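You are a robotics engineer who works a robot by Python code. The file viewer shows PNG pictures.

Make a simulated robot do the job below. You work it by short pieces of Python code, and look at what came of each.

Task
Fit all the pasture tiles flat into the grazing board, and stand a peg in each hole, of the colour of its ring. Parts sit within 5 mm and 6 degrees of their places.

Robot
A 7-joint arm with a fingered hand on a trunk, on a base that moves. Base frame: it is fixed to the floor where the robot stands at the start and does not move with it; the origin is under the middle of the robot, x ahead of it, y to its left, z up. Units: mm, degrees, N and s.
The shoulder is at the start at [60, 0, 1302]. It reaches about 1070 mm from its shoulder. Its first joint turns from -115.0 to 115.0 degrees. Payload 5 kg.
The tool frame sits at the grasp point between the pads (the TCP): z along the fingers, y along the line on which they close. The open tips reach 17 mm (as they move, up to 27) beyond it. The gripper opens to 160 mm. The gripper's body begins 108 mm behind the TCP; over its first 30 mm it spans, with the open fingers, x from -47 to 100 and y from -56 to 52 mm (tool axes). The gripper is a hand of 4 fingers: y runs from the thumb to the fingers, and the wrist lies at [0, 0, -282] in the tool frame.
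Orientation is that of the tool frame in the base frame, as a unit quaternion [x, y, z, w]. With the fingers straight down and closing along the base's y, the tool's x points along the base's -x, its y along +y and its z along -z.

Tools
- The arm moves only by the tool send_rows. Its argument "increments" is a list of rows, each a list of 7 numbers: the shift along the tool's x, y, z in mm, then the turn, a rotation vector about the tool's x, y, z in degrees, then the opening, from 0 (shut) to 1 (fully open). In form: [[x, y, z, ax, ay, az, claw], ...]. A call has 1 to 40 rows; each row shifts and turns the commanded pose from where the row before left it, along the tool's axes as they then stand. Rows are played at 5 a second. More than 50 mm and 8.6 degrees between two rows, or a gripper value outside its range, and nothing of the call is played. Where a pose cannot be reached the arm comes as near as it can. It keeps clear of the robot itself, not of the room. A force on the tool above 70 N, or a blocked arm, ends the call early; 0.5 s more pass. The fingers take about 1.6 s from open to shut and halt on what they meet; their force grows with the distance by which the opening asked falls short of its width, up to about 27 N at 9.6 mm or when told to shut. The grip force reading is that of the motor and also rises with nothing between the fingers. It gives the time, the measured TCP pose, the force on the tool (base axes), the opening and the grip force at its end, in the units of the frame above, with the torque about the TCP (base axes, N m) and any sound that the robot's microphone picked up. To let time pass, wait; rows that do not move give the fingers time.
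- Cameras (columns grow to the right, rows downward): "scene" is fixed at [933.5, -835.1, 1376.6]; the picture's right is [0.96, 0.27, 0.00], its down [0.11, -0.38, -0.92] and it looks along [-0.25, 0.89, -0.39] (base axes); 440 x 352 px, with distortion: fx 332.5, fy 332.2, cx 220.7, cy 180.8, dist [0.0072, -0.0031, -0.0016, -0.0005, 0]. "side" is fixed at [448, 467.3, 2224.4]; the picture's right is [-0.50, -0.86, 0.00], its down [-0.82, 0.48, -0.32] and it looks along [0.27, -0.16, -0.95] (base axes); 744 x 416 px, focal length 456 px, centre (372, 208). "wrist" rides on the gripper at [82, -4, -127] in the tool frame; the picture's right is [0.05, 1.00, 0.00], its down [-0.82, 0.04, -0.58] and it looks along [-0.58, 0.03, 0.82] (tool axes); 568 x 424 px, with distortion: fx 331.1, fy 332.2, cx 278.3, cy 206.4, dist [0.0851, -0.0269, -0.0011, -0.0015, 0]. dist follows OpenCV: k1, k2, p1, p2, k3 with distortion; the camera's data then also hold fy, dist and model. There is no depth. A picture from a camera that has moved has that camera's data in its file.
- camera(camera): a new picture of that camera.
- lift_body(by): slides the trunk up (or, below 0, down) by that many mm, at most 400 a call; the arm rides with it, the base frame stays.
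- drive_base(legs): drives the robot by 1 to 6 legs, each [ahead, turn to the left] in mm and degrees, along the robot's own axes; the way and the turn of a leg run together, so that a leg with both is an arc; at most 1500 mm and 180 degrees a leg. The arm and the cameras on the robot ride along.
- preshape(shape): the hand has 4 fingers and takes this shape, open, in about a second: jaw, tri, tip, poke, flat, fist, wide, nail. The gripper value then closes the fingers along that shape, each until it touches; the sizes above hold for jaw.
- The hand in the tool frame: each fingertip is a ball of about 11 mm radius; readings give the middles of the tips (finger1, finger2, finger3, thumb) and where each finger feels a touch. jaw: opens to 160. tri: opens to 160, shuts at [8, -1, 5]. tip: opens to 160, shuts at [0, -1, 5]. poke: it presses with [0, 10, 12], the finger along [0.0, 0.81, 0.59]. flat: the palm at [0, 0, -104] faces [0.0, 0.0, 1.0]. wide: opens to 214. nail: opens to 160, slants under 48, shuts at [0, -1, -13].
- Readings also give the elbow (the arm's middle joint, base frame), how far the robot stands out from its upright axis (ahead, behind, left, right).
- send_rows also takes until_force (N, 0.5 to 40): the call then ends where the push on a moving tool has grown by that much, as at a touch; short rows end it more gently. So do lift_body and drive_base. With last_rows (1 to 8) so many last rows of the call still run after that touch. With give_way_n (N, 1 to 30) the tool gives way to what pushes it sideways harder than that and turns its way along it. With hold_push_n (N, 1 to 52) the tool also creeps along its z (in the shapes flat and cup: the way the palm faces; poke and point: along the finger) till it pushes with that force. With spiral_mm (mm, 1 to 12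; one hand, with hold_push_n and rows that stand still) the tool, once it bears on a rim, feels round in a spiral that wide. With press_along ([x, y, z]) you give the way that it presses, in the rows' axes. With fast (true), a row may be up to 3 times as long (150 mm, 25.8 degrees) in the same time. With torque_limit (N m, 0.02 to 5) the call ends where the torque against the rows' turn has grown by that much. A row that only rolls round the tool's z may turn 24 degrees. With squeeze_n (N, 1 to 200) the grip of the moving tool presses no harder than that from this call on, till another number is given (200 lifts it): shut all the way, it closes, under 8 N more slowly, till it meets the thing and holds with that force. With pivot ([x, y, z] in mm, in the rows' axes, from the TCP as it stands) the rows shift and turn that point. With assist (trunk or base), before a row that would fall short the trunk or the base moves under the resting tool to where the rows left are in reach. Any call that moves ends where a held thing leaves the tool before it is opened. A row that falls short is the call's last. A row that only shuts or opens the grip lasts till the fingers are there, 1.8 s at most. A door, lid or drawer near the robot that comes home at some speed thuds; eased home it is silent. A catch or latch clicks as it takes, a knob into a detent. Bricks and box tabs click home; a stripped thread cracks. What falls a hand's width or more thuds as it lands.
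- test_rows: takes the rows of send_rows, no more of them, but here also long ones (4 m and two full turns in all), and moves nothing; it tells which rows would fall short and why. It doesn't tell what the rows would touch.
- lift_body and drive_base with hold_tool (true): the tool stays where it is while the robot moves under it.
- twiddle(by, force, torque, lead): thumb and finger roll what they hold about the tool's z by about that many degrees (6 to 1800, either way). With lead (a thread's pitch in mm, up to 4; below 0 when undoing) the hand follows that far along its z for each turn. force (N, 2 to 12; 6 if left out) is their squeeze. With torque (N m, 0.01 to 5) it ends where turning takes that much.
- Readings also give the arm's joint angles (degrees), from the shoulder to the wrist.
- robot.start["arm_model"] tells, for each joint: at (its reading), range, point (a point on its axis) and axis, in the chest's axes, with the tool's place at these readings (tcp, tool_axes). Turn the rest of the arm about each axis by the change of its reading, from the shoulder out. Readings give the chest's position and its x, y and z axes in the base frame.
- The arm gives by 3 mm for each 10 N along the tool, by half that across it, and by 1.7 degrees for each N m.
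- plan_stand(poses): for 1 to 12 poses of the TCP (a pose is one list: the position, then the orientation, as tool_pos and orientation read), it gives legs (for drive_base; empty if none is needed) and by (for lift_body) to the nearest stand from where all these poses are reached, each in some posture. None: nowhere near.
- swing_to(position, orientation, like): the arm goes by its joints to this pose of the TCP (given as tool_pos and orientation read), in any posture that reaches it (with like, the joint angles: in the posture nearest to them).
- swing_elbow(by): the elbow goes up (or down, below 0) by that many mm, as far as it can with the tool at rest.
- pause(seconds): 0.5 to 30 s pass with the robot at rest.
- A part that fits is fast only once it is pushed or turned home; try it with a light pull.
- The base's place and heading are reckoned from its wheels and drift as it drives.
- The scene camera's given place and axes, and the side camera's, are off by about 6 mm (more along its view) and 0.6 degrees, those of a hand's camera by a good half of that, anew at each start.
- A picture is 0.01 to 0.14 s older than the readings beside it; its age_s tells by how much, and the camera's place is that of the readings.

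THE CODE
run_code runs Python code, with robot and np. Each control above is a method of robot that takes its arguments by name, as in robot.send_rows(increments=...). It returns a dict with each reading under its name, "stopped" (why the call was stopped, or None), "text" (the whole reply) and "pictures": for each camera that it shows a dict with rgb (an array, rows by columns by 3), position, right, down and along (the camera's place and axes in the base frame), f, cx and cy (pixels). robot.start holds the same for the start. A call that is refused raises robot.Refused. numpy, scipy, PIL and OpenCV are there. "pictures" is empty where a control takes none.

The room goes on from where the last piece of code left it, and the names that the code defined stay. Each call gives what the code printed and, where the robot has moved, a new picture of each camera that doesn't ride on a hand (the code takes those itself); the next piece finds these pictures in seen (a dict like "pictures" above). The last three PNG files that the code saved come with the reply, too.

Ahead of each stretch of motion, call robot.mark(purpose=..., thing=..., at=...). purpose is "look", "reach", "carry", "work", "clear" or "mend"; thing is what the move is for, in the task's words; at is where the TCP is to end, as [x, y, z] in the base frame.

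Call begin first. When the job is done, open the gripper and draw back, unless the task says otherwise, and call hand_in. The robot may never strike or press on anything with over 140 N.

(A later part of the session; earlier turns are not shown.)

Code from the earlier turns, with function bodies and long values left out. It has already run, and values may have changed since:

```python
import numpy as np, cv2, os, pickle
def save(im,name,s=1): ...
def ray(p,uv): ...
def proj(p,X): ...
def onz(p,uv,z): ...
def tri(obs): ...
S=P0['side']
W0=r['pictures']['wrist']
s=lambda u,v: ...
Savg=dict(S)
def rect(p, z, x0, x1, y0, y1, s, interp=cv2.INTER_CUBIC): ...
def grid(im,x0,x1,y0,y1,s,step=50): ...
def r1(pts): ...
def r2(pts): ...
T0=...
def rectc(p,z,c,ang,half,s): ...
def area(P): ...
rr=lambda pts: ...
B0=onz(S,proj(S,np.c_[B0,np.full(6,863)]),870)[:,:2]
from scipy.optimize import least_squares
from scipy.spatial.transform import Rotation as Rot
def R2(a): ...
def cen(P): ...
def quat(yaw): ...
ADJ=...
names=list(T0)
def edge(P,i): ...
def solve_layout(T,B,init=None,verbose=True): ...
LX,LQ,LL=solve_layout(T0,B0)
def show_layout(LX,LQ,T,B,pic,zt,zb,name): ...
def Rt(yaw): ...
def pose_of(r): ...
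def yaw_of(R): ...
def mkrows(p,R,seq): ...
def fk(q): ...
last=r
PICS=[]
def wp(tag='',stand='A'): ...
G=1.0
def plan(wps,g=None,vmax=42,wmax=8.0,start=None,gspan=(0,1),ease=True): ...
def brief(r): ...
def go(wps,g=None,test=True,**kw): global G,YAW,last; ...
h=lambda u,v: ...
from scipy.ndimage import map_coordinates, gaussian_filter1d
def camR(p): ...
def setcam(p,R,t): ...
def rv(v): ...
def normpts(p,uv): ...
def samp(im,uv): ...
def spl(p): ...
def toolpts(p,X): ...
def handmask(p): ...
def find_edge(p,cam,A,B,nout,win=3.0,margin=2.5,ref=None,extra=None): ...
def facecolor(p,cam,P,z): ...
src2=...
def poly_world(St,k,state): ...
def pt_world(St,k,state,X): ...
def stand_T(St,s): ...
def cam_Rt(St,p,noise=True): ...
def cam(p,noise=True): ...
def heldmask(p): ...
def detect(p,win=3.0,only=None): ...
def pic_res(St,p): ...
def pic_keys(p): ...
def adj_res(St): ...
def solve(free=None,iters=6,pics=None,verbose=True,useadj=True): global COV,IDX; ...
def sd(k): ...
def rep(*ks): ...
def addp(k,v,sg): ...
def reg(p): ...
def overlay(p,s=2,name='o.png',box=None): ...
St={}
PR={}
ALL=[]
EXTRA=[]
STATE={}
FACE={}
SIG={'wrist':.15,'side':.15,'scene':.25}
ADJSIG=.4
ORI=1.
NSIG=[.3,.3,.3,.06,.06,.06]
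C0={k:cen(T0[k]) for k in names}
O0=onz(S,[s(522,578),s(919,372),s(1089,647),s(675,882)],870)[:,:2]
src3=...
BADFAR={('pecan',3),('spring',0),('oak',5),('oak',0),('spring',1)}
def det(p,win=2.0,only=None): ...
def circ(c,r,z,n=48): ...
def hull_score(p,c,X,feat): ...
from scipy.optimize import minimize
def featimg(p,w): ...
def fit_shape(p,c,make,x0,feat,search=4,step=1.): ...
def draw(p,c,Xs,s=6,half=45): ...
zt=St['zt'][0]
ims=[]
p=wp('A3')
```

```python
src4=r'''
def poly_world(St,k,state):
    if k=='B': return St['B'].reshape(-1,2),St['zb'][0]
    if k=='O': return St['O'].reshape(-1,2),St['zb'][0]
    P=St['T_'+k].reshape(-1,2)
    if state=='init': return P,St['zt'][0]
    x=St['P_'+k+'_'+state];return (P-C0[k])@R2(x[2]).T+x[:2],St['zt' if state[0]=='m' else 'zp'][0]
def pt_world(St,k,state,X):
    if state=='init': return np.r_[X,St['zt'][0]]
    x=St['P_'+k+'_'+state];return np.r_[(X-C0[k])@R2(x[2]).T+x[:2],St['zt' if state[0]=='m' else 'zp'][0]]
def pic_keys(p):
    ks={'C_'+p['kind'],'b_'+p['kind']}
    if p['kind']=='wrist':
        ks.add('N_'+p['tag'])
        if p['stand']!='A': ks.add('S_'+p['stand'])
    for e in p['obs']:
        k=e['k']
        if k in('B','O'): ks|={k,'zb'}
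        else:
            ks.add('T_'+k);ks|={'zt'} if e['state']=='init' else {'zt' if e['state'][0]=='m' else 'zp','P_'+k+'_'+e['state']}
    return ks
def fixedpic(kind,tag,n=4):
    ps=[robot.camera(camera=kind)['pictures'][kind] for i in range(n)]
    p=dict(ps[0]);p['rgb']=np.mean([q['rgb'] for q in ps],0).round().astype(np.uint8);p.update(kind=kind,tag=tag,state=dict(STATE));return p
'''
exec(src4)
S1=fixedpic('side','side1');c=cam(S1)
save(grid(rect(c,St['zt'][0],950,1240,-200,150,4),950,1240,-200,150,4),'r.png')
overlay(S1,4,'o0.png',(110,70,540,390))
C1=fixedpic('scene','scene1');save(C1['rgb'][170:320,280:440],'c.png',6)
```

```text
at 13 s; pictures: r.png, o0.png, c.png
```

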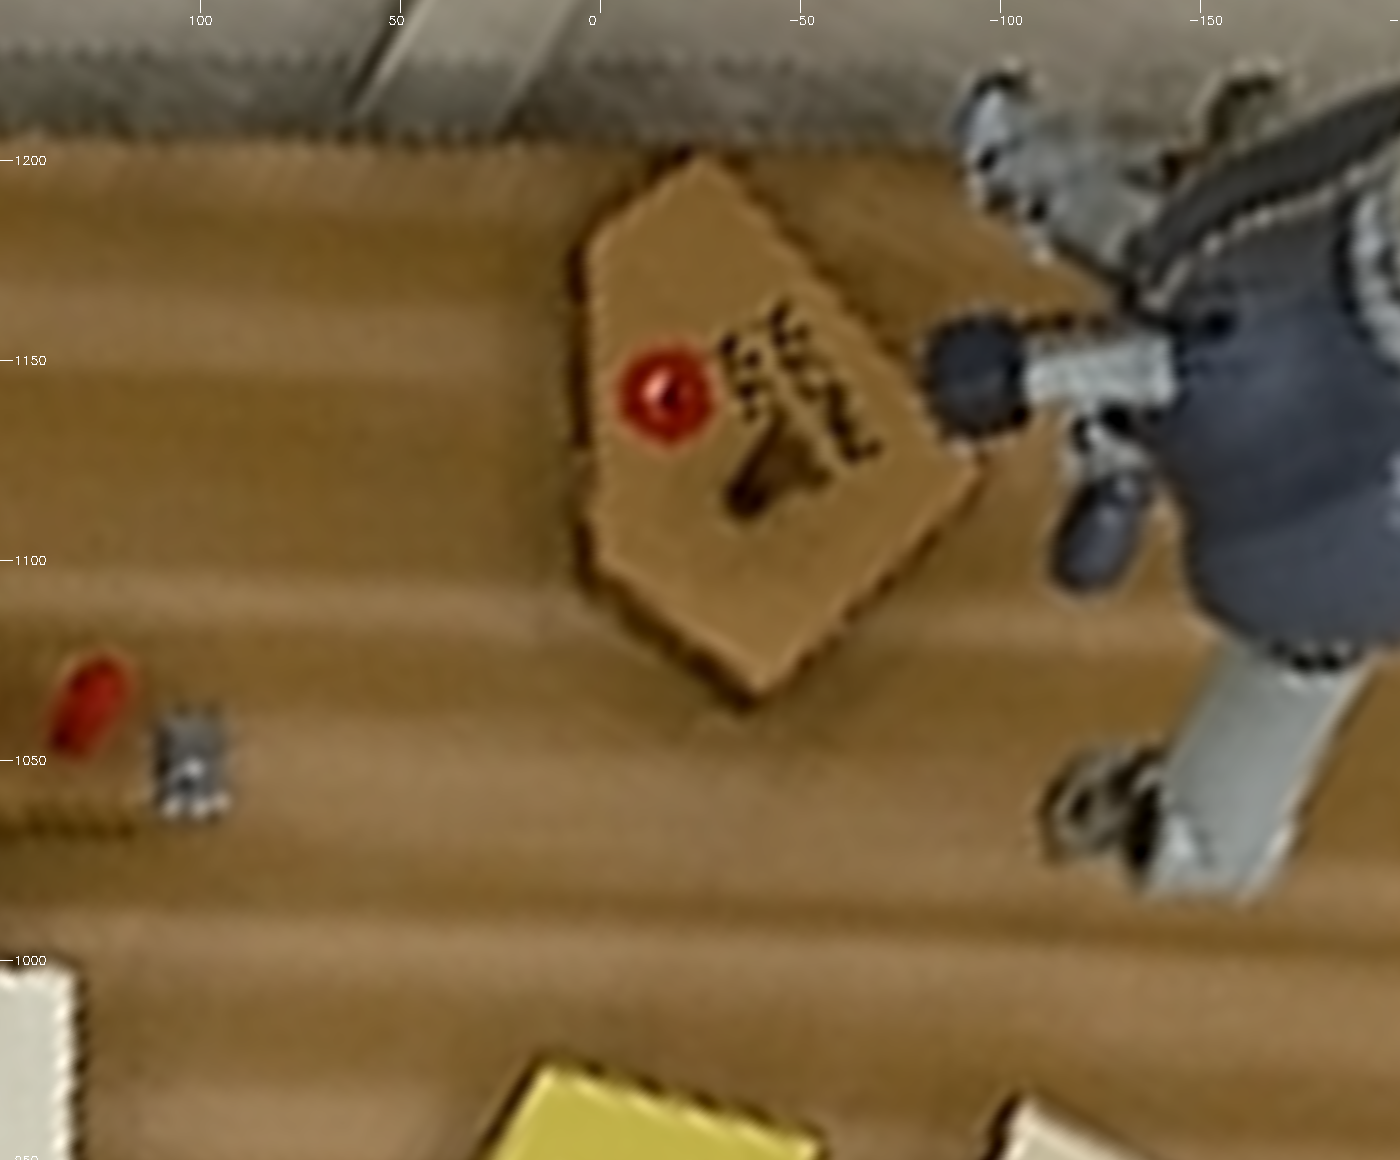

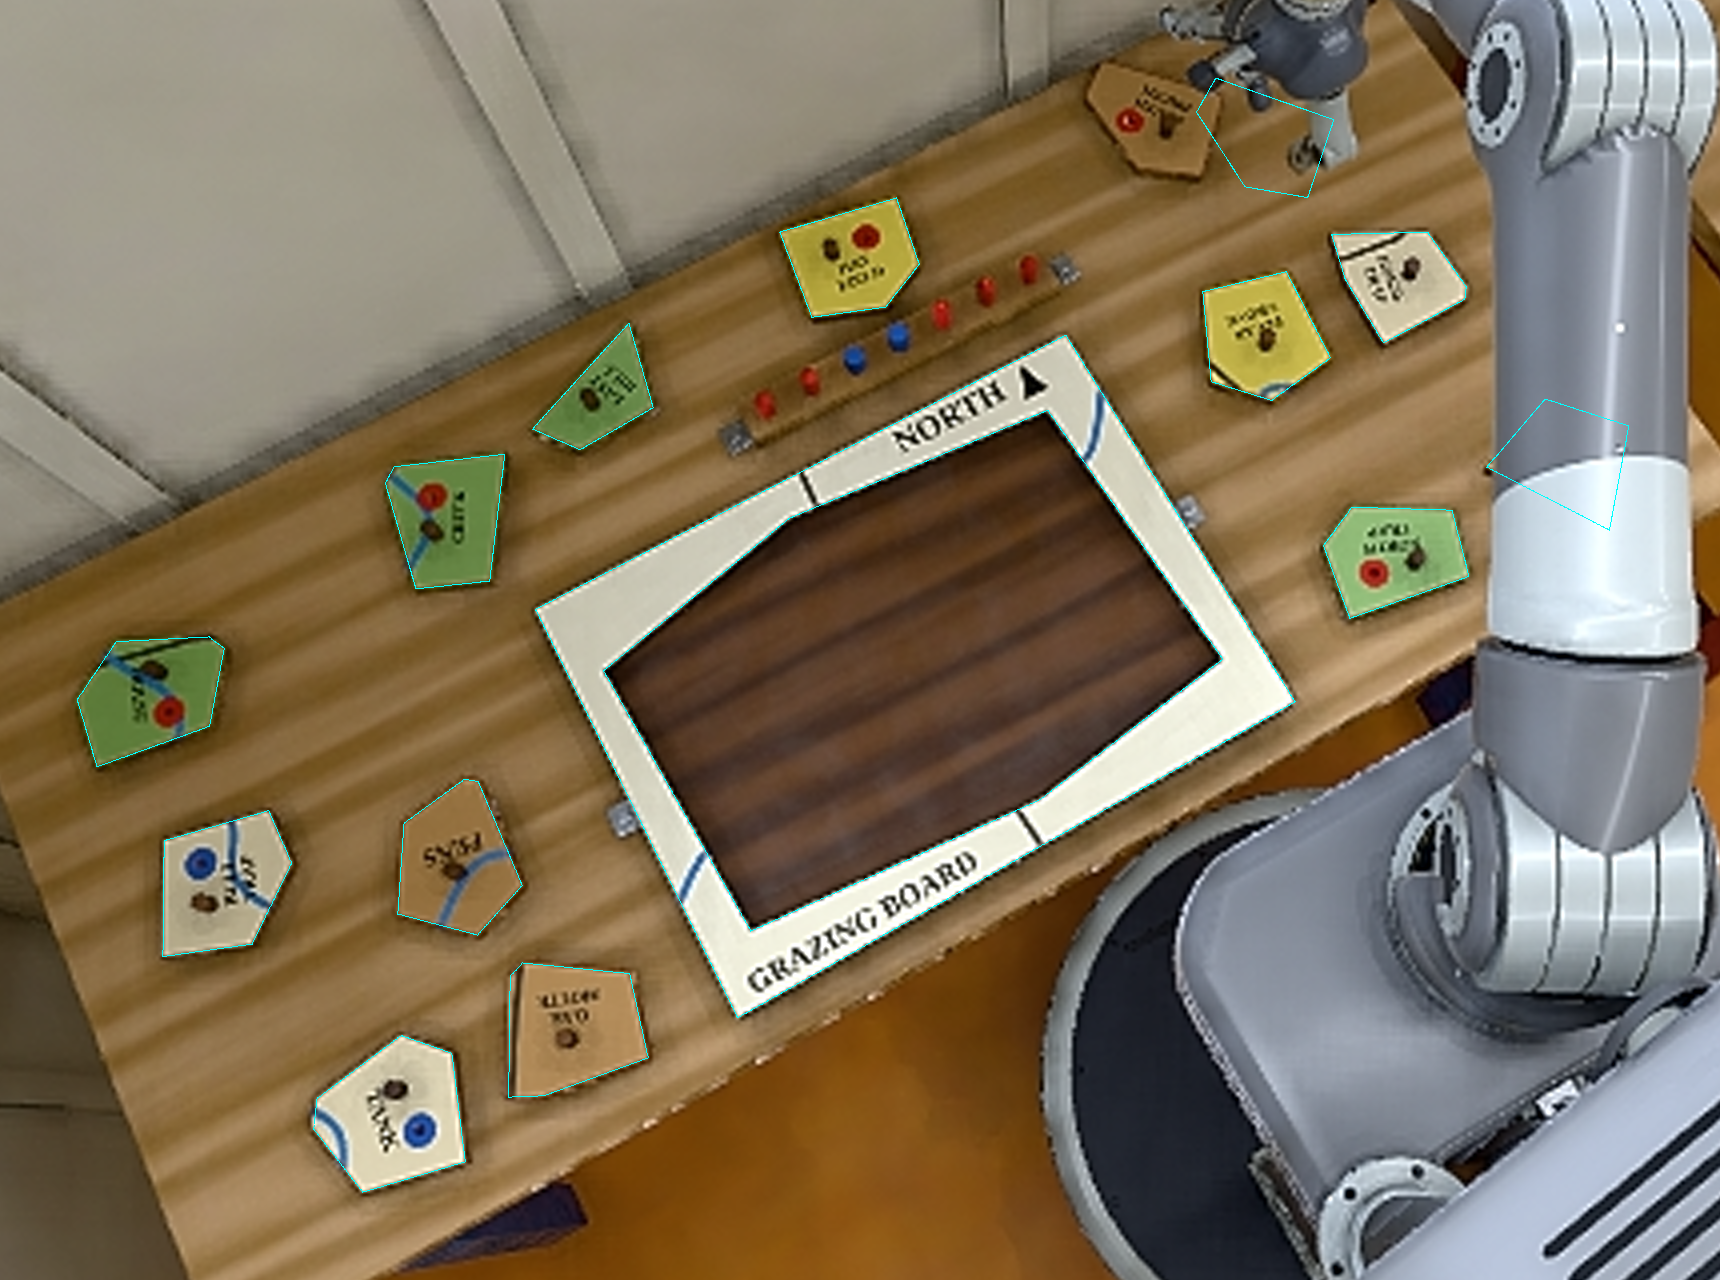

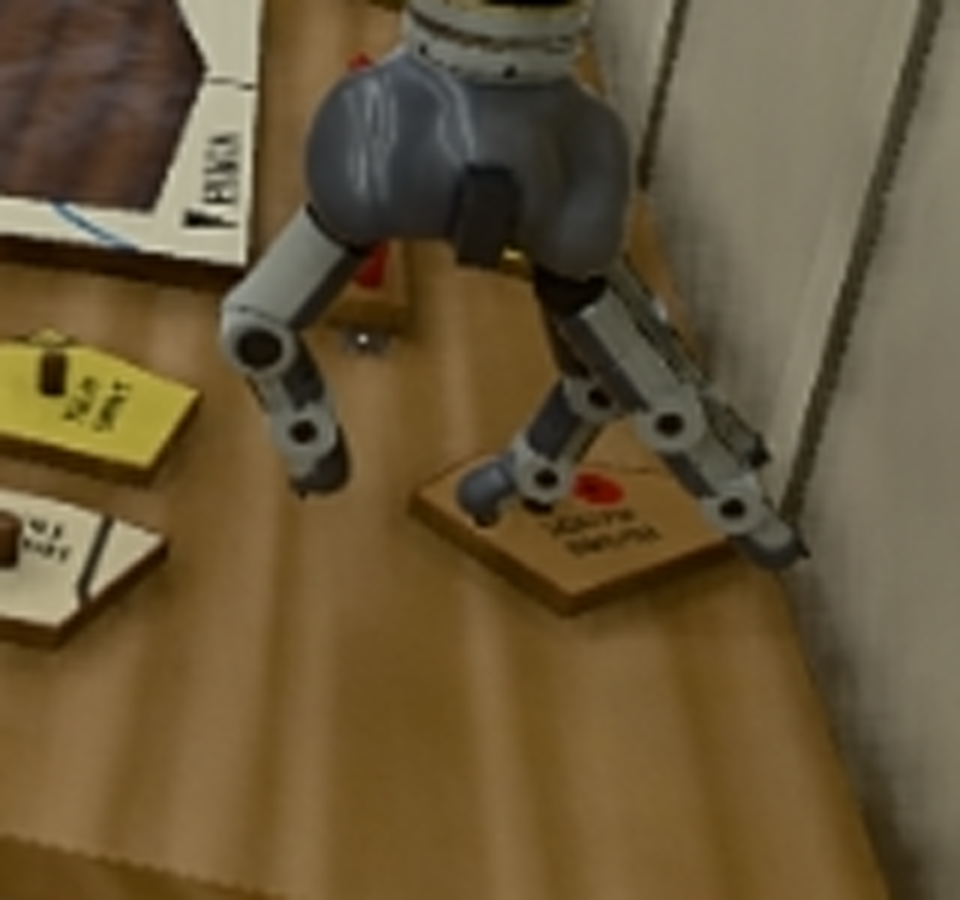

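```python
print(onz(cam(PICS[0]),[h(250,204),h(325,208)],0),onz(cam(PICS[1]),[h(80,153),h(225,163)],0),onz(W0,[(222,181),(268,183)],0))
addp('P_winter_m1',[C0['winter'][0]+62,C0['winter'][1]+70,0],20)
STATE['winter']='m1';p=PICS[3];p['state']=dict(STATE);S1['state']=dict(STATE);ALL.append(S1)
det(S1,3,only=['winter','B','O','pecan','horse','hay']);solve(free=['P_winter_m1']);det(p,8);solve();det(p,2);det(S1,2,only=['winter']);solve()
rep('P_winter_m1','zt','C_wrist');print(C0['winter'])
# knobs and rings in the tiles' own frames, first from the side picture
KN={};RG={}
kn0={'hay':r1([(143,160)]),'winter':r1([(1040,410)]),'pecan':r1([(790,765)]),'horse':r1([(1120,778)]),'north':r1([(786,1290)]),'west':r1([(1154,1242)]),
'spring':r2([(331,295)]),'creek':r2([(886,302)]),'east':r2([(1264,209)]),'plum':r2([(250,740)]),'pens':r2([(657,912)]),'tank':r2([(413,1205)]),'oak':r2([(706,1277)])}
rg0={'hay':r1([(216,168)]),'winter':r1([(981,355)]),'north':r1([(704,1273)]),'spring':r2([(326,381)]),'creek':r2([(916,238)]),'plum':r2([(272,672)]),'tank':r2([(423,1287)])}
zt=St['zt'][0];c=cam(Savg)
for k in names:
    KN[k]=onz(c,proj(S,np.r_[kn0[k][0],863]),zt+9)[0,:2]
    if k in rg0: RG[k]=onz(c,proj(S,np.r_[rg0[k][0],863]),zt)[0,:2]
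    P=St['T_'+k].reshape(-1,2);o=cen(P)-KN[k];Lk=St['L_'+k]
    print(k,np.round(KN[k],1),'com off %.1f dir %.0f'%(np.linalg.norm(o),np.degrees(np.arctan2(o[1],o[0]))),'turn %.1f'%Lk[2],'to',np.round((KN[k]-C0[k])@R2(Lk[2]).T+Lk[:2],1), np.round((RG[k]-KN[k])@R2(Lk[2]).T,1) if k in RG else '')
overlay(p,2,'o.png')
```

```text
[[1219.22042059 -752.82133491    0.        ]
 [1218.94275975 -599.61084164    0.        ]] [[1217.77966149 -909.52275379    0.        ]
 [1215.69213172 -675.56169336    0.        ]] [[1215.72216959 -529.56383718    0.        ]
 [1215.15598622 -301.0716581     0.        ]]
cost 4 step 0.00 side0:69/0.2 A0:22/0.3 A1:15/0.3 A2:5/0.2 A3:3/0.2 side1:29/0.3
cost 19 step 0.04 side0:69/0.2 A0:22/0.3 A1:15/0.3 A2:5/0.2 A3:5/0.2 side1:29/0.3
cost 18 step 0.05 side0:69/0.2 A0:22/0.3 A1:15/0.3 A2:5/0.2 A3:5/0.2 side1:5/0.5
P_winter_m1 [1135.58  -39.02    3.51] +- [0.46 0.34 0.17]
zt [866.8] +- [2.53]
C_wrist [ 0.66  0.2   4.13  0.06 -0.07 -0.16] +- [0.49 1.48 2.09 0.08 0.08 0.12]
[1072.57259706 -108.82008403]
hay [1156.2  260.7] com off 16.4 dir -131 turn 6.0 to [924.  338.8] [  4.6 -31.3]
winter [1052.5 -107.5] com off 16.7 dir 1 turn -119.8 to [739.  248.9] [  4.4 -33.5]
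pecan [906.9  -4.3] com off 8.7 dir -2 turn -170.1 to [744.8 420.7] 
horse [ 901.2 -139.9] com off 9.7 dir 83 turn 101.7 to [729.3 331.8] 
north [691.2  -2. ] com off 16.0 dir 34 turn -157.6 to [911.7 536.3] [  3.6 -31.8]
west [ 710.5 -153.2] com off 10.0 dir -156 turn -28.1 to [827.  535.3] 
spring [1102.4  873.6] com off 16.4 dir 134 turn 106.8 to [825. 369.] [  4.3 -31.3]
creek [1098.9  645.7] com off 17.2 dir -62 turn -64.5 to [744.6 529.5] [  3.1 -32.6]
east [1136.7  490.4] com off 9.3 dir -75 turn -109.9 to [813.9 199.4] 
plum [919.7 907.3] com off 17.0 dir -55 turn -73.7 to [914.8 236.7] [  2.8 -31.7]
pens [848.6 740.5] com off 8.3 dir -17 turn -169.3 to [834.4 272. ] 
tank [728.5 840.9] com off 16.4 dir 145 turn 93.8 to [841.9 459.8] [  3.6 -31.9]
oak [698.6 720.8] com off 9.2 dir -25 turn -157.6 to [929.4 420.5]
at 13 s; pictures: o.png
```

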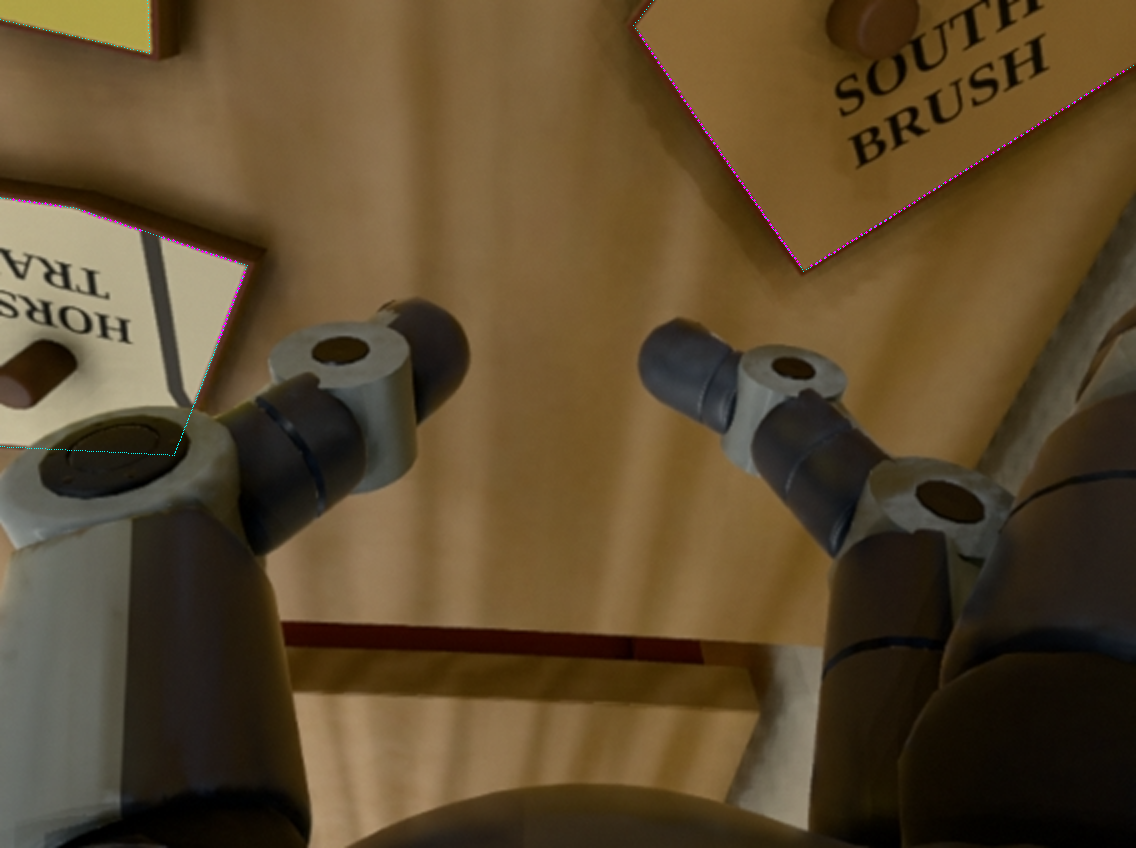

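```python
src5=r'''
KR,KH=6.15,18.3
def to_state_inv(k,state,X):
    if state=='init': return np.array(X[:2])
    x=St['P_'+k+'_'+state];return (np.array(X[:2])-x[:2])@R2(-x[2]).T+C0[k]
def meas_knob(p,k,search=3):
    st=p['state'].get(k,'init');c=cam(p);X=pt_world(St,k,st,KN[k]);z=X[2]
    mk=lambda x:np.vstack([circ(x,KR,z),circ(x,KR,z+KH-1),circ(x,KR-1,z+KH)])
    x,v=fit_shape(p,c,mk,X[:2],featimg(p,[.2,.7,.1]),search=search)
    Xs=[mk(x)];out=[to_state_inv(k,st,x)]
    print(k,'knob',np.round(x,2),'moved',np.round(x-X[:2],2),'score %.1f'%v)
    if k in RG:
        Y=pt_world(St,k,st,RG[k]);mr=lambda x:circ(x,11.4,z)
        w=[0,1,0] if k not in('tank','plum') else [1,0,0]
        y,v=fit_shape(p,c,mr,Y[:2],featimg(p,w),search=search);Xs.append(mr(y));out.append(to_state_inv(k,st,y))
        print('   ring',np.round(y,2),'moved',np.round(y-Y[:2],2),'score %.1f'%v)
    return out,draw(p,c,Xs,s=5,half=55)
'''
exec(src5)
o,im=meas_knob(PICS[2],'winter');KN['winter'],RG['winter']=o
K=pt_world(St,'winter','m1',KN['winter']);print(K)
robot.mark(purpose='reach',thing='pasture tile SOUTH BRUSH',at=[float(K[0]),float(K[1]),885])
go([(1062,-85,921,-55),(1090,-55,919,-27),(K[0],K[1],908,-10)],g=0.2)
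p=wp('A4');reg(p);det(p,6);solve();det(p,2);solve();rep('zt','zb','gap','C_wrist','N_A4','P_winter_m1')
o,im=meas_knob(p,'winter');save(im,'k.png');overlay(p,2,'o.png');print(last['fingertips'])
```

```text
winter knob [1052.7  -106.06] moved [0.16 1.48] score 3.5
   ring [1078.66  -87.09] moved [-0.74 -0.02] score 5.7
[1115.57318209  -37.47748242  866.80173814]
t 15.7 pos [1115.1  -35.8  909.5] yaw -9.64 tilt [-0.02 -0.23] F [0.8, -0.4, -0.4] w 32.8 gf 0.1 q [29.6, 71.8, 27.4, 60.0, -49.9, 64.3, -99.0] stop None
    ["joints allow a turn about the tool's z of: [320.0, -80.0]"]
cost 26 step 0.02 side0:69/0.2 A0:22/0.3 A1:15/0.4 A2:5/0.3 A3:5/0.8 side1:5/0.5 A4:5/0.5
cost 26 step 0.01 side0:69/0.2 A0:22/0.3 A1:15/0.4 A2:5/0.3 A3:5/0.8 side1:5/0.5 A4:5/0.5
zt [866.71] +- [2.53]
zb [875.49] +- [2.57]
gap [3.85 1.67] +- [1.09 1.31]
C_wrist [ 0.88  0.04  3.9   0.03 -0.1  -0.07] +- [0.46 1.47 2.06 0.08 0.07 0.11]
N_A4 [-0.17  0.18  0.08  0.    0.   -0.05] +- [0.26 0.24 0.22 0.06 0.06 0.06]
P_winter_m1 [1136.    -39.06    3.91] +- [0.32 0.28 0.13]
winter knob [1116.14  -37.52] moved [0.16 0.14] score 2.6
   ring [1140.67  -17.11] moved [ 0.08 -0.15] score 2.7
[[30.3, 122.9, -13.7], [0.3, 26.6, 6.1], [-30.3, 125.2, -15.1], [-0.5, -29.1, 4.3]]
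at 16 s; pictures: scene, side, k.png, o.png
```

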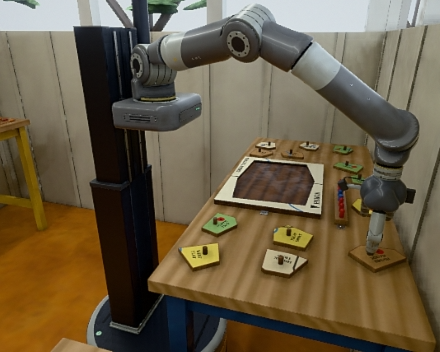

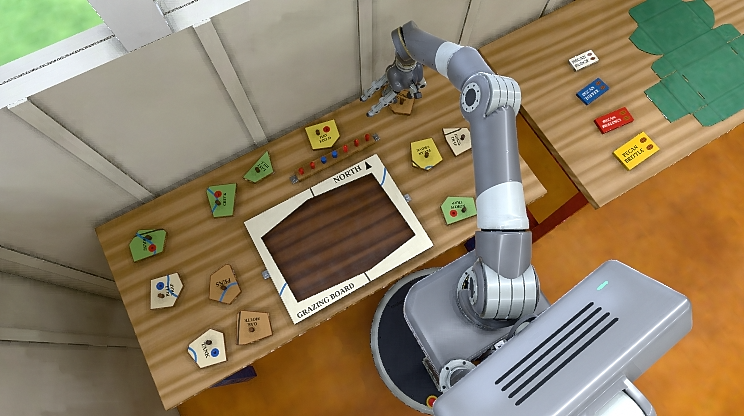

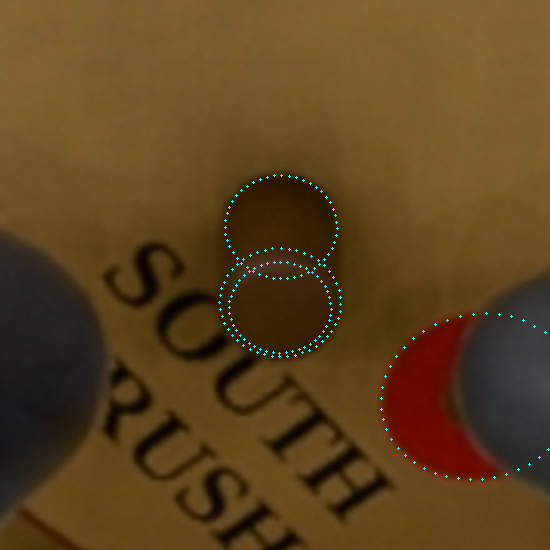

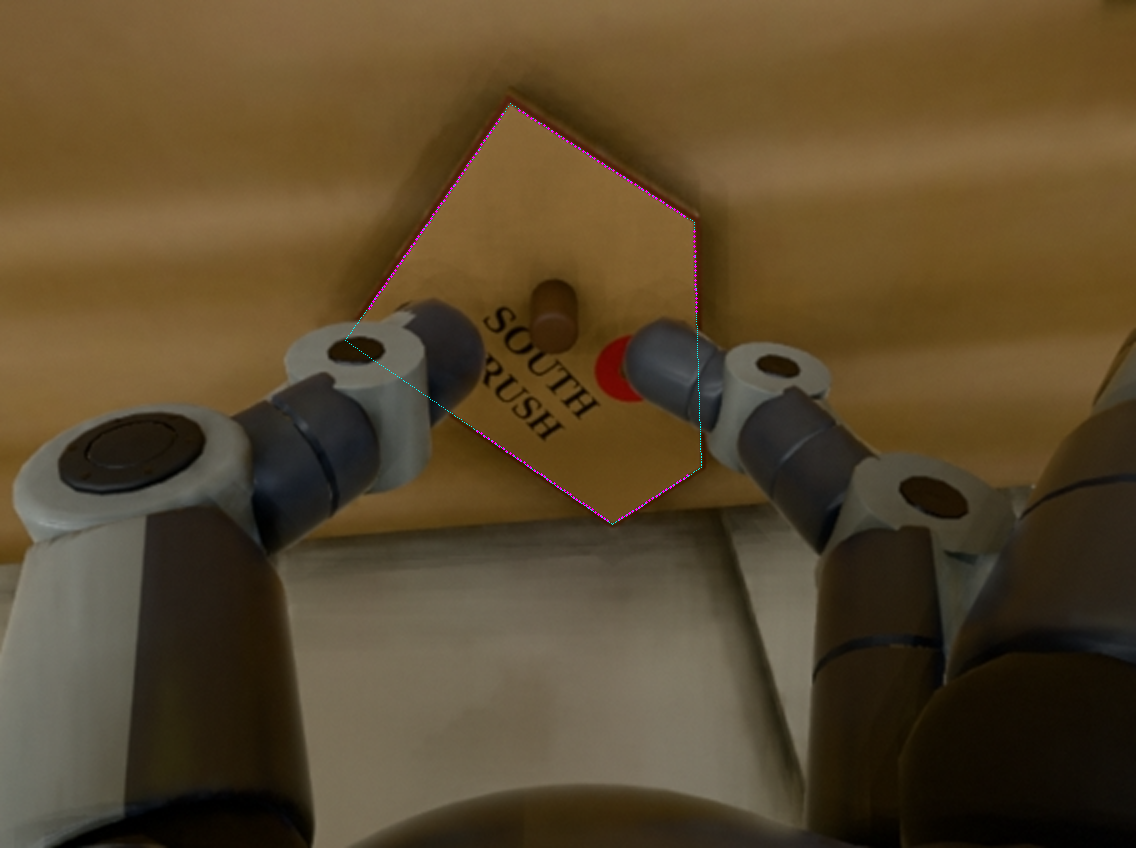

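```python
def line(pts,R1=None,g=None,**kw):
    """explicit rows through the given positions"""
    global last,G
    p0,R0=pose_of(last);R1=R0 if R1 is None else R1
    gs=[G if g is None else g]*len(pts) if np.isscalar(g) or g is None else g
    rows=mkrows(p0,R0,[(q,R1,gg) for q,gg in zip(pts,gs)])
    last=robot.send_rows(increments=rows,**kw);G=gs[-1];brief(last);return last
K=pt_world(St,'winter','m1',o[0]);Rg=Rt(-10);tg=K+Rg.apply([0,1.0,0])
zs=[904,899,894,891]+list(np.arange(889.8,876,-1.2))
line([[tg[0],tg[1],z] for z in zs],Rg,g=0.16,until_force=2.5)
print(last['fingertips'])
p=wp('A5');reg(p);det(p,3);solve();rep('zt','N_A5');overlay(p,2,'o.png')
```

```text
t 17.5 pos [1117.1  -37.9  890.6] yaw -10.33 tilt [-0.12 -0.1 ] F [0.1, 0.1, 0.9] w 24.8 gf 0.1 q [29.1, 74.0, 26.9, 58.4, -49.7, 63.3, -98.3] stop stopped in row 6: the force on the tool changed by as much as was asked; the commanded pose now lies on the row's line, as far along as the tool got
    ['touch: [-, -, -, [4.1, -28.4, 18.5]]', "joints allow a turn about the tool's z of: [320.0, -80.0]", "stopped in row 6: the force on the tool changed by as much as was asked; the commanded pose now lies on the row's line, as far along as the tool got"]
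[[30.3, 119.0, -9.0], [0.2, 22.9, 5.7], [-30.2, 122.3, -14.6], [0.2, -25.0, 3.9]]
cost 27 step 0.04 side0:69/0.2 A0:22/0.3 A1:15/0.3 A2:5/0.3 A3:5/0.8 side1:5/0.5 A4:5/0.7 A5:4/0.4
zt [866.3] +- [2.52]
N_A5 [ 0.77 -0.52  0.47 -0.01 -0.04  0.02] +- [0.21 0.19 0.2  0.06 0.06 0.06]
at 18 s; pictures: scene, side, o.png
```

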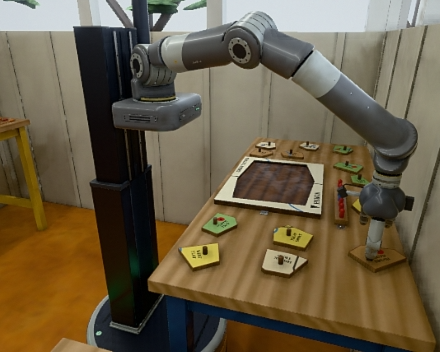

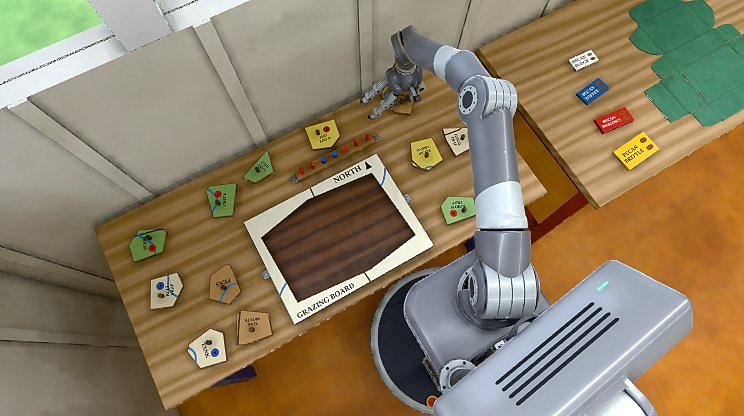

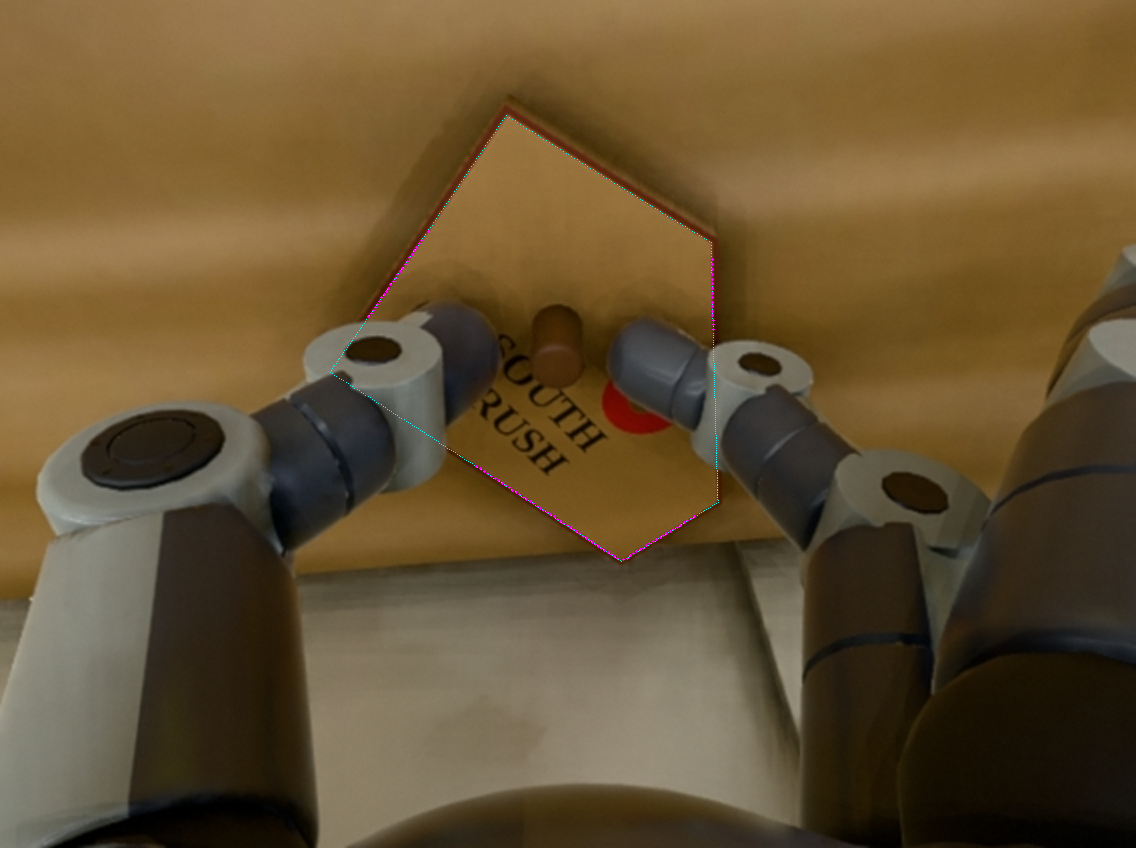

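```python
PICS[-1]['skip']=True
PR['zt']=(np.array([872.]),np.array(.6));PR['zb']=(np.array([880.]),np.array(8.));PR['zp']=(np.array([880.]),np.array(8.))
solve();rep('zt','zb','gap','C_wrist','C_side','P_winter_m1')
p=wp('A6');reg(p);p['skip']=True;det(p,3);print(np.round(pic_res(St,p),1))
o,im=meas_knob(PICS[4],'winter');o,im=meas_knob(p,'winter');K=pt_world(St,'winter','m1',o[0])
print('knob in tool',Rot.from_quat(p['tq']).inv().apply(K-p['tp']))
c=cam(p);tc=lambda X:circ(X,11,X[2])
ims=draw(p,c,[circ(K,KR,K[2]+13.5)]+[tc(toolpts(p,p['tips'][i])[0]) for i in (1,3)],s=6,half=80);save(ims,'k.png')
```

```text
cost 26 step 0.10 side0:69/0.2 A0:22/0.3 A1:15/0.4 A2:5/0.3 A3:5/0.8 side1:5/0.5 A4:5/0.5
zt [871.9] +- [0.59]
zb [880.71] +- [0.92]
gap [3.84 1.67] +- [1.09 1.31]
C_wrist [ 0.86  2.96 -0.26  0.02 -0.1  -0.07] +- [0.46 0.53 0.63 0.08 0.07 0.11]
C_side [-1.01 -0.54  2.16  0.09  0.02  0.22] +- [4.88 3.93 2.44 0.15 0.18 0.1 ]
P_winter_m1 [1135.96  -39.07    3.91] +- [0.32 0.28 0.13]
[ 15.3  16.8  -4.5  -4.1 -10.7  -9.4   8.4   8.5]
winter knob [1116.08  -37.54] moved [0.14 0.13] score 2.6
   ring [1140.62  -17.14] moved [ 0.07 -0.16] score 2.7
winter knob [1114.32  -36.47] moved [-1.62  1.21] score 1.8
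   ring [1138.86  -16.14] moved [-1.69  0.83] score 2.3
knob in tool [ 3.03623811  0.94459893 18.69439929]
at 18 s; pictures: k.png
```

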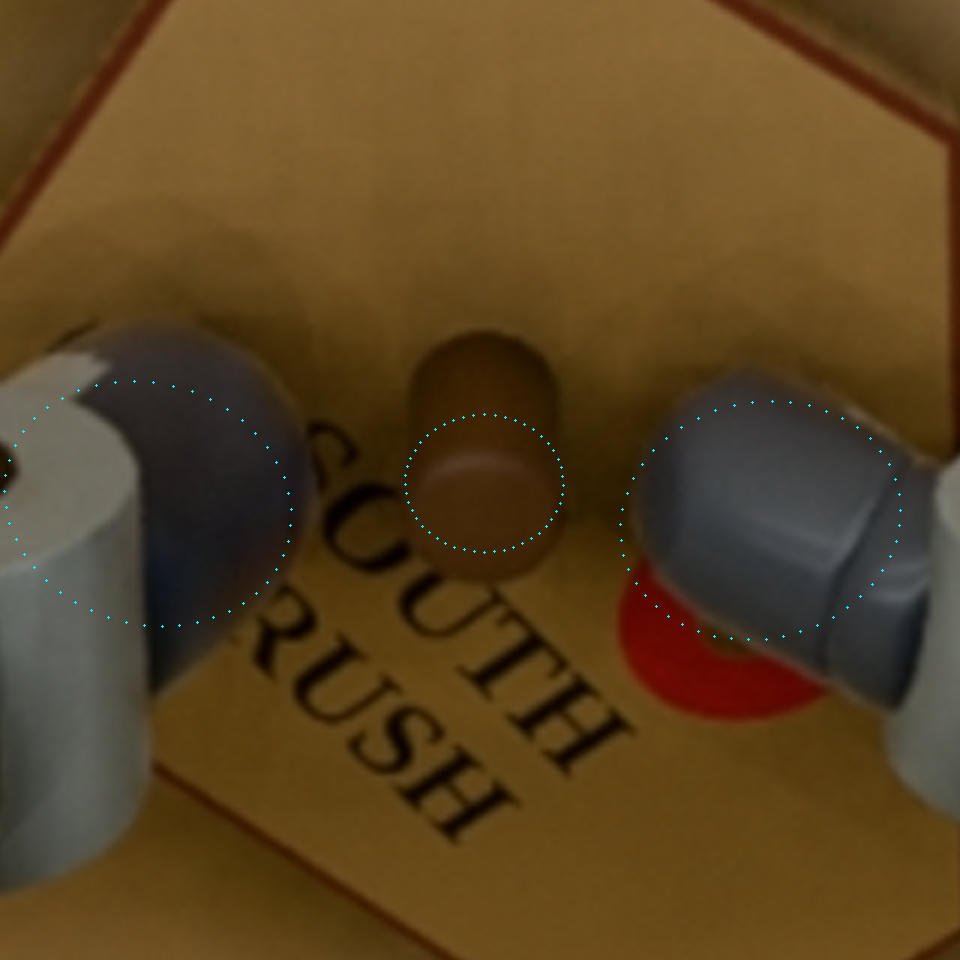

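```python
p0,R0=pose_of(last);q=p0+R0.apply([1.8,1.5,-1.0])
line([q,q],Rg,g=[0.16,0.],squeeze_n=12)
print(last['fingertips'])
robot.mark(purpose='carry',thing='pasture tile SOUTH BRUSH',at=[739,249,900])
p0,R0=pose_of(last)
line([p0+[0,0,z] for z in (4,12,24,36)],Rg)
print(last['fingertips'],last['ft_torque'])
STATE['winter']='held';p=wp('H1');reg(p);save(p['rgb'],'w.png',2)
```

```text
t 19.2 pos [1114.8  -35.4  891. ] yaw -9.87 tilt [0.47 0.07] F [-0.4, 0.1, 0.9] w 8.7 gf 12.2 q [29.4, 73.9, 27.2, 58.7, -49.6, 63.5, -99.1] stop None
    ['touch: [-, [0.4, 5.9, 5.3], -, [0.1, -6.8, 4.8]]', "joints allow a turn about the tool's z of: [320.0, -80.0]"]
[[30.4, 110.6, -4.3], [0.6, 14.3, 6.0], [-29.8, 112.0, -3.9], [-0.7, -17.1, 4.3]]
t 20.5 pos [1116.1  -35.1  926.5] yaw -9.76 tilt [-0.12 -0.1 ] F [-0.2, -0.3, -0.7] w 8.7 gf 12.1 q [29.7, 69.8, 27.3, 61.2, -49.2, 65.0, -99.2] stop None
    ['touch: [-, [-0.2, 6.4, 5.8], -, [0.2, -6.4, 4.8]]', "joints allow a turn about the tool's z of: [320.0, -80.0]"]
[[30.0, 107.5, -1.2], [0.6, 14.3, 6.0], [-29.9, 95.0, 4.0], [-0.7, -17.1, 4.3]] [0.02, 0.02, 0.0]
at 20 s; pictures: scene, side, w.png
```

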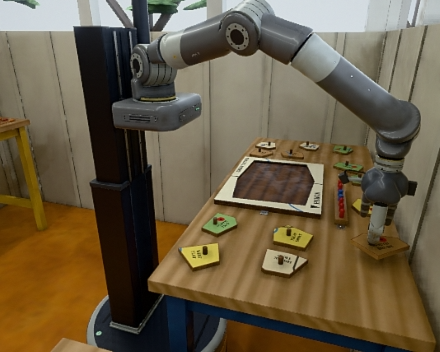

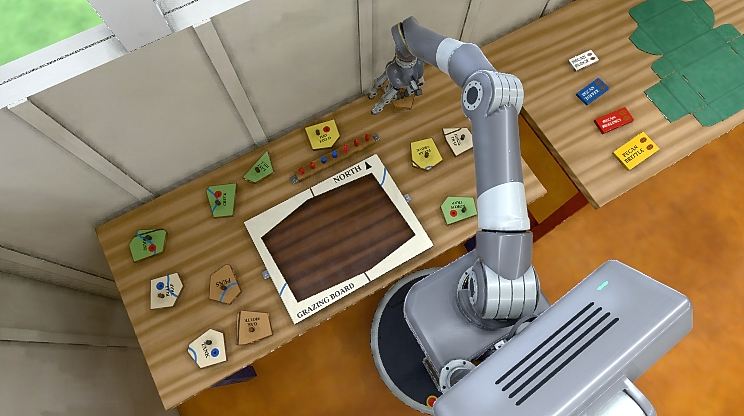

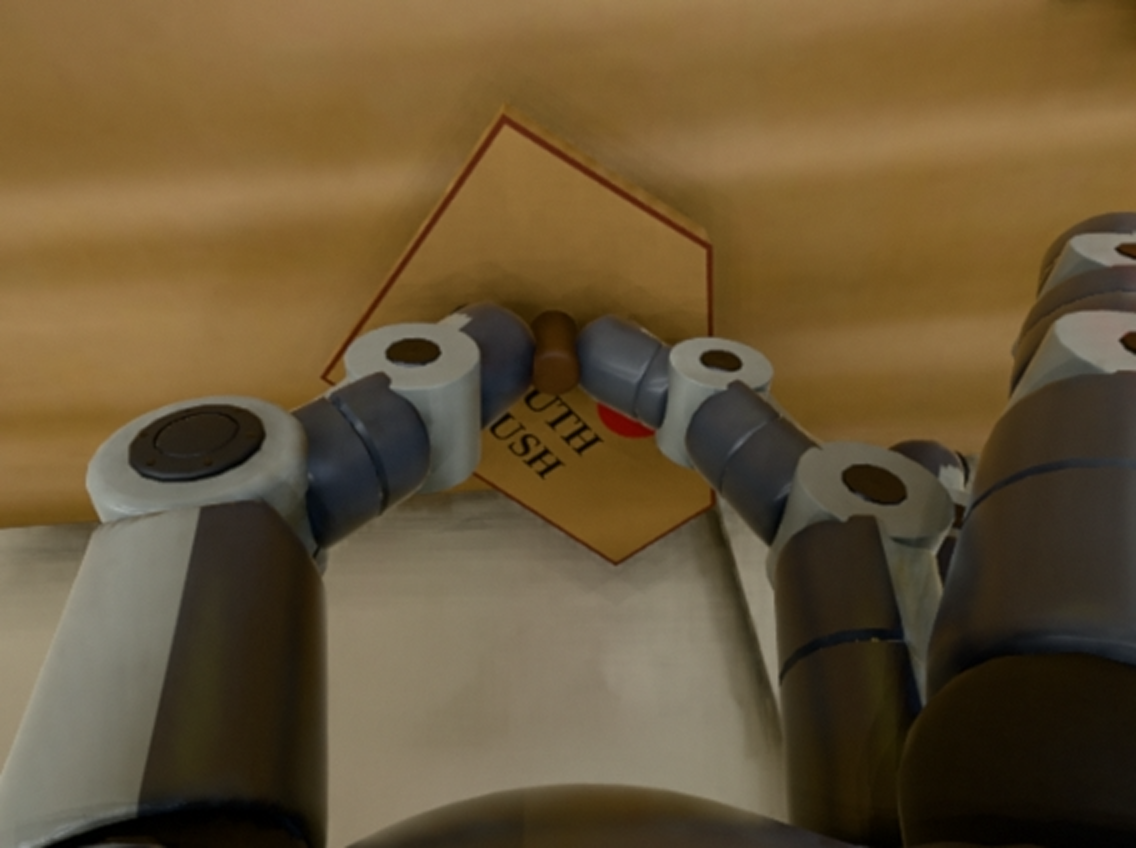

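```python
src6=r'''
def tool_world(p,noise=True):
    """tool pose in the world (stand A) frame"""
    R=Rot.from_quat(p['tq']).as_matrix();t=p['tp'].copy()
    # finer orientation from the camera's data
    R=camR(p)@RTC.T
    if noise and 'N_'+p['tag'] in St:
        n=St['N_'+p['tag']];R=rv(n[3:])@R;t=t+n[:3]
    Rs,ts=stand_T(St,p['stand']);return Rs@R,Rs@t+ts
def held_pts(k,H):
    P=St['T_'+k].reshape(-1,2)-KN[k];return np.c_[P,np.zeros(len(P))]@H[0].T+H[1]
def toolcam(p):
    R,t=cam_Rt(St,p,False);Rw,tw=tool_world(p,False);return setcam(p,Rw.T@R,Rw.T@(t-tw))
def fit_held(p,k,H0,wins=(7,2.5,2),show=True):
    c=toolcam(p);Rc=camR(c);tc=c['position'];x=np.zeros(6)
    mk=lambda x:(rv(x[3:])@H0[0],H0[1]+x[:3])
    for win in wins:
        H=mk(x);X=held_pts(k,H);ref=facecolor(p,c,X,0);obs=[]
        for i in range(len(X)):
            a,b=X[i],X[(i+1)%len(X)];n=np.cross(b-a,H[0][:,2]);n/=np.linalg.norm(n);n*=np.sign(n@(a-X.mean(0)))
            e=find_edge(p,c,a,b,n,win=win,ref=ref)
            if e is not None: e['i']=i;obs.append(e)
        def res(x):
            H=mk(x);X=(held_pts(k,H)-tc)@Rc;o=[]
            for e in obs:
                l=np.cross(X[e['i']],X[(e['i']+1)%len(X)]);l/=np.hypot(l[0],l[1])
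                o+=list((e['n']@l[:2]+l[2])*p['f']/np.sqrt(.2**2+.5/e['cnt']))
            g=H[1]+H[0][:,2]*13.5
            return np.r_[o,g[0]/1.5,(g[1]+.3)/1.,x[2]/1.,x[3:5]/3,x[5]/6]
        r=least_squares(res,x,loss='soft_l1',f_scale=2);x=r.x
    H=mk(x);sdv=np.sqrt(np.diag(np.linalg.inv(r.jac.T@r.jac)))
    nz=H[0][:,2]
    print('held',k,'edges',[e['i'] for e in obs],'rms %.1f'%np.sqrt(np.mean(r.fun[:-6]**2)),'t',np.round(H[1],2),'chg',np.round(x,2),'sd',np.round(sdv,2),'normal tilt',np.round(np.degrees(nz[:2]),2))
    X=held_pts(k,H);p['heldpoly']=proj(c,np.vstack([X,X-H[0][:,2]*12]));p['H']=H;p['hobs']=obs;p['hk']=k
    return H
def grasp_H(k,state,Rg,z=19.):
    a=0 if state=='init' else St['P_'+k+'_'+state][2]
    return (Rg.as_matrix().T@rv([0,0,a]),np.array([0,0,z]))
def goal(k):
    L=St['L_'+k];return np.r_[(KN[k]-C0[k])@R2(L[2]).T+L[:2],ZP],L[2]
def tool_for(H,pos,ang):
    R=rv([0,0,ang])@H[0].T;return pos-R@H[1],Rot.from_matrix(R)
def ov_held(p,s=2,name='o.png',box=None):
    im=overlay(p,s,None);c=toolcam(p);X=held_pts(p['hk'],p['H'])
    for i in range(len(X)):
        t=np.linspace(0,1,60)[:,None]
        for u in proj(c,X[i]*t+X[i-1]*(1-t)): cv2.circle(im,(int((u[0]+.5)*s),int((u[1]+.5)*s)),1,(0,255,0),-1)
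    if box: im=im[box[1]*s:box[3]*s,box[0]*s:box[2]*s]
    if name: save(im,name)
    return im
'''
exec(src6)
Ms=[Rot.from_quat(p['tq']).as_matrix().T@camR(p) for p in PICS]
RTC=Rot.from_matrix(Ms).mean().as_matrix();print(np.round(RTC,4),[np.round(Rot.from_matrix(M@RTC.T).as_rotvec(degrees=True),2) for M in Ms])
print([np.round(Rot.from_quat(p['tq']).inv().apply(p['position']-p['tp']),1) for p in PICS])
ZP=881.
p=PICS[-1];H=fit_held(p,'winter',grasp_H('winter','m1',Rg));ov_held(p)
tp_,R_=tool_for(H,*goal('winter'));print(tp_,yaw_of(R_))
```

```text
[[ 5.150e-02 -8.155e-01 -5.764e-01]
 [ 9.987e-01  4.200e-02  2.980e-02]
 [-1.000e-04 -5.772e-01  8.166e-01]] [array([ 0.13,  0.02, -0.09]), array([-0.06,  0.02,  0.05]), array([-0.11, -0.04,  0.05]), array([-0.06,  0.03, -0.  ]), array([ 0.01,  0.08, -0.03]), array([ 0.08, -0.05, -0.01]), array([ 0.08, -0.05, -0.01]), array([-0.06, -0.01,  0.05])]
[array([  81.3,   -3.9, -128.4]), array([  81.8,   -3.7, -128.4]), array([  82.9,   -4.1, -127.7]), array([  81.9,   -4.9, -128.1]), array([  80.8,   -5.7, -127.5]), array([  83.6,   -3.6, -127.2]), array([  83.6,   -3.6, -127.2]), array([  82.7,   -5.9, -128.4])]
held winter edges [0, 1, 2, 3, 4] rms 0.3 t [ 0.21 -2.02 18.44] chg [ 0.21 -2.02 -0.56  1.19  0.62  0.3 ] sd [0.11 0.05 0.36 0.39 0.19 0.11] normal tilt [-0.62  1.19]
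[741.77001386 247.57633375 899.48033046] -133.27978102099846
at 20 s; pictures: o.png
```

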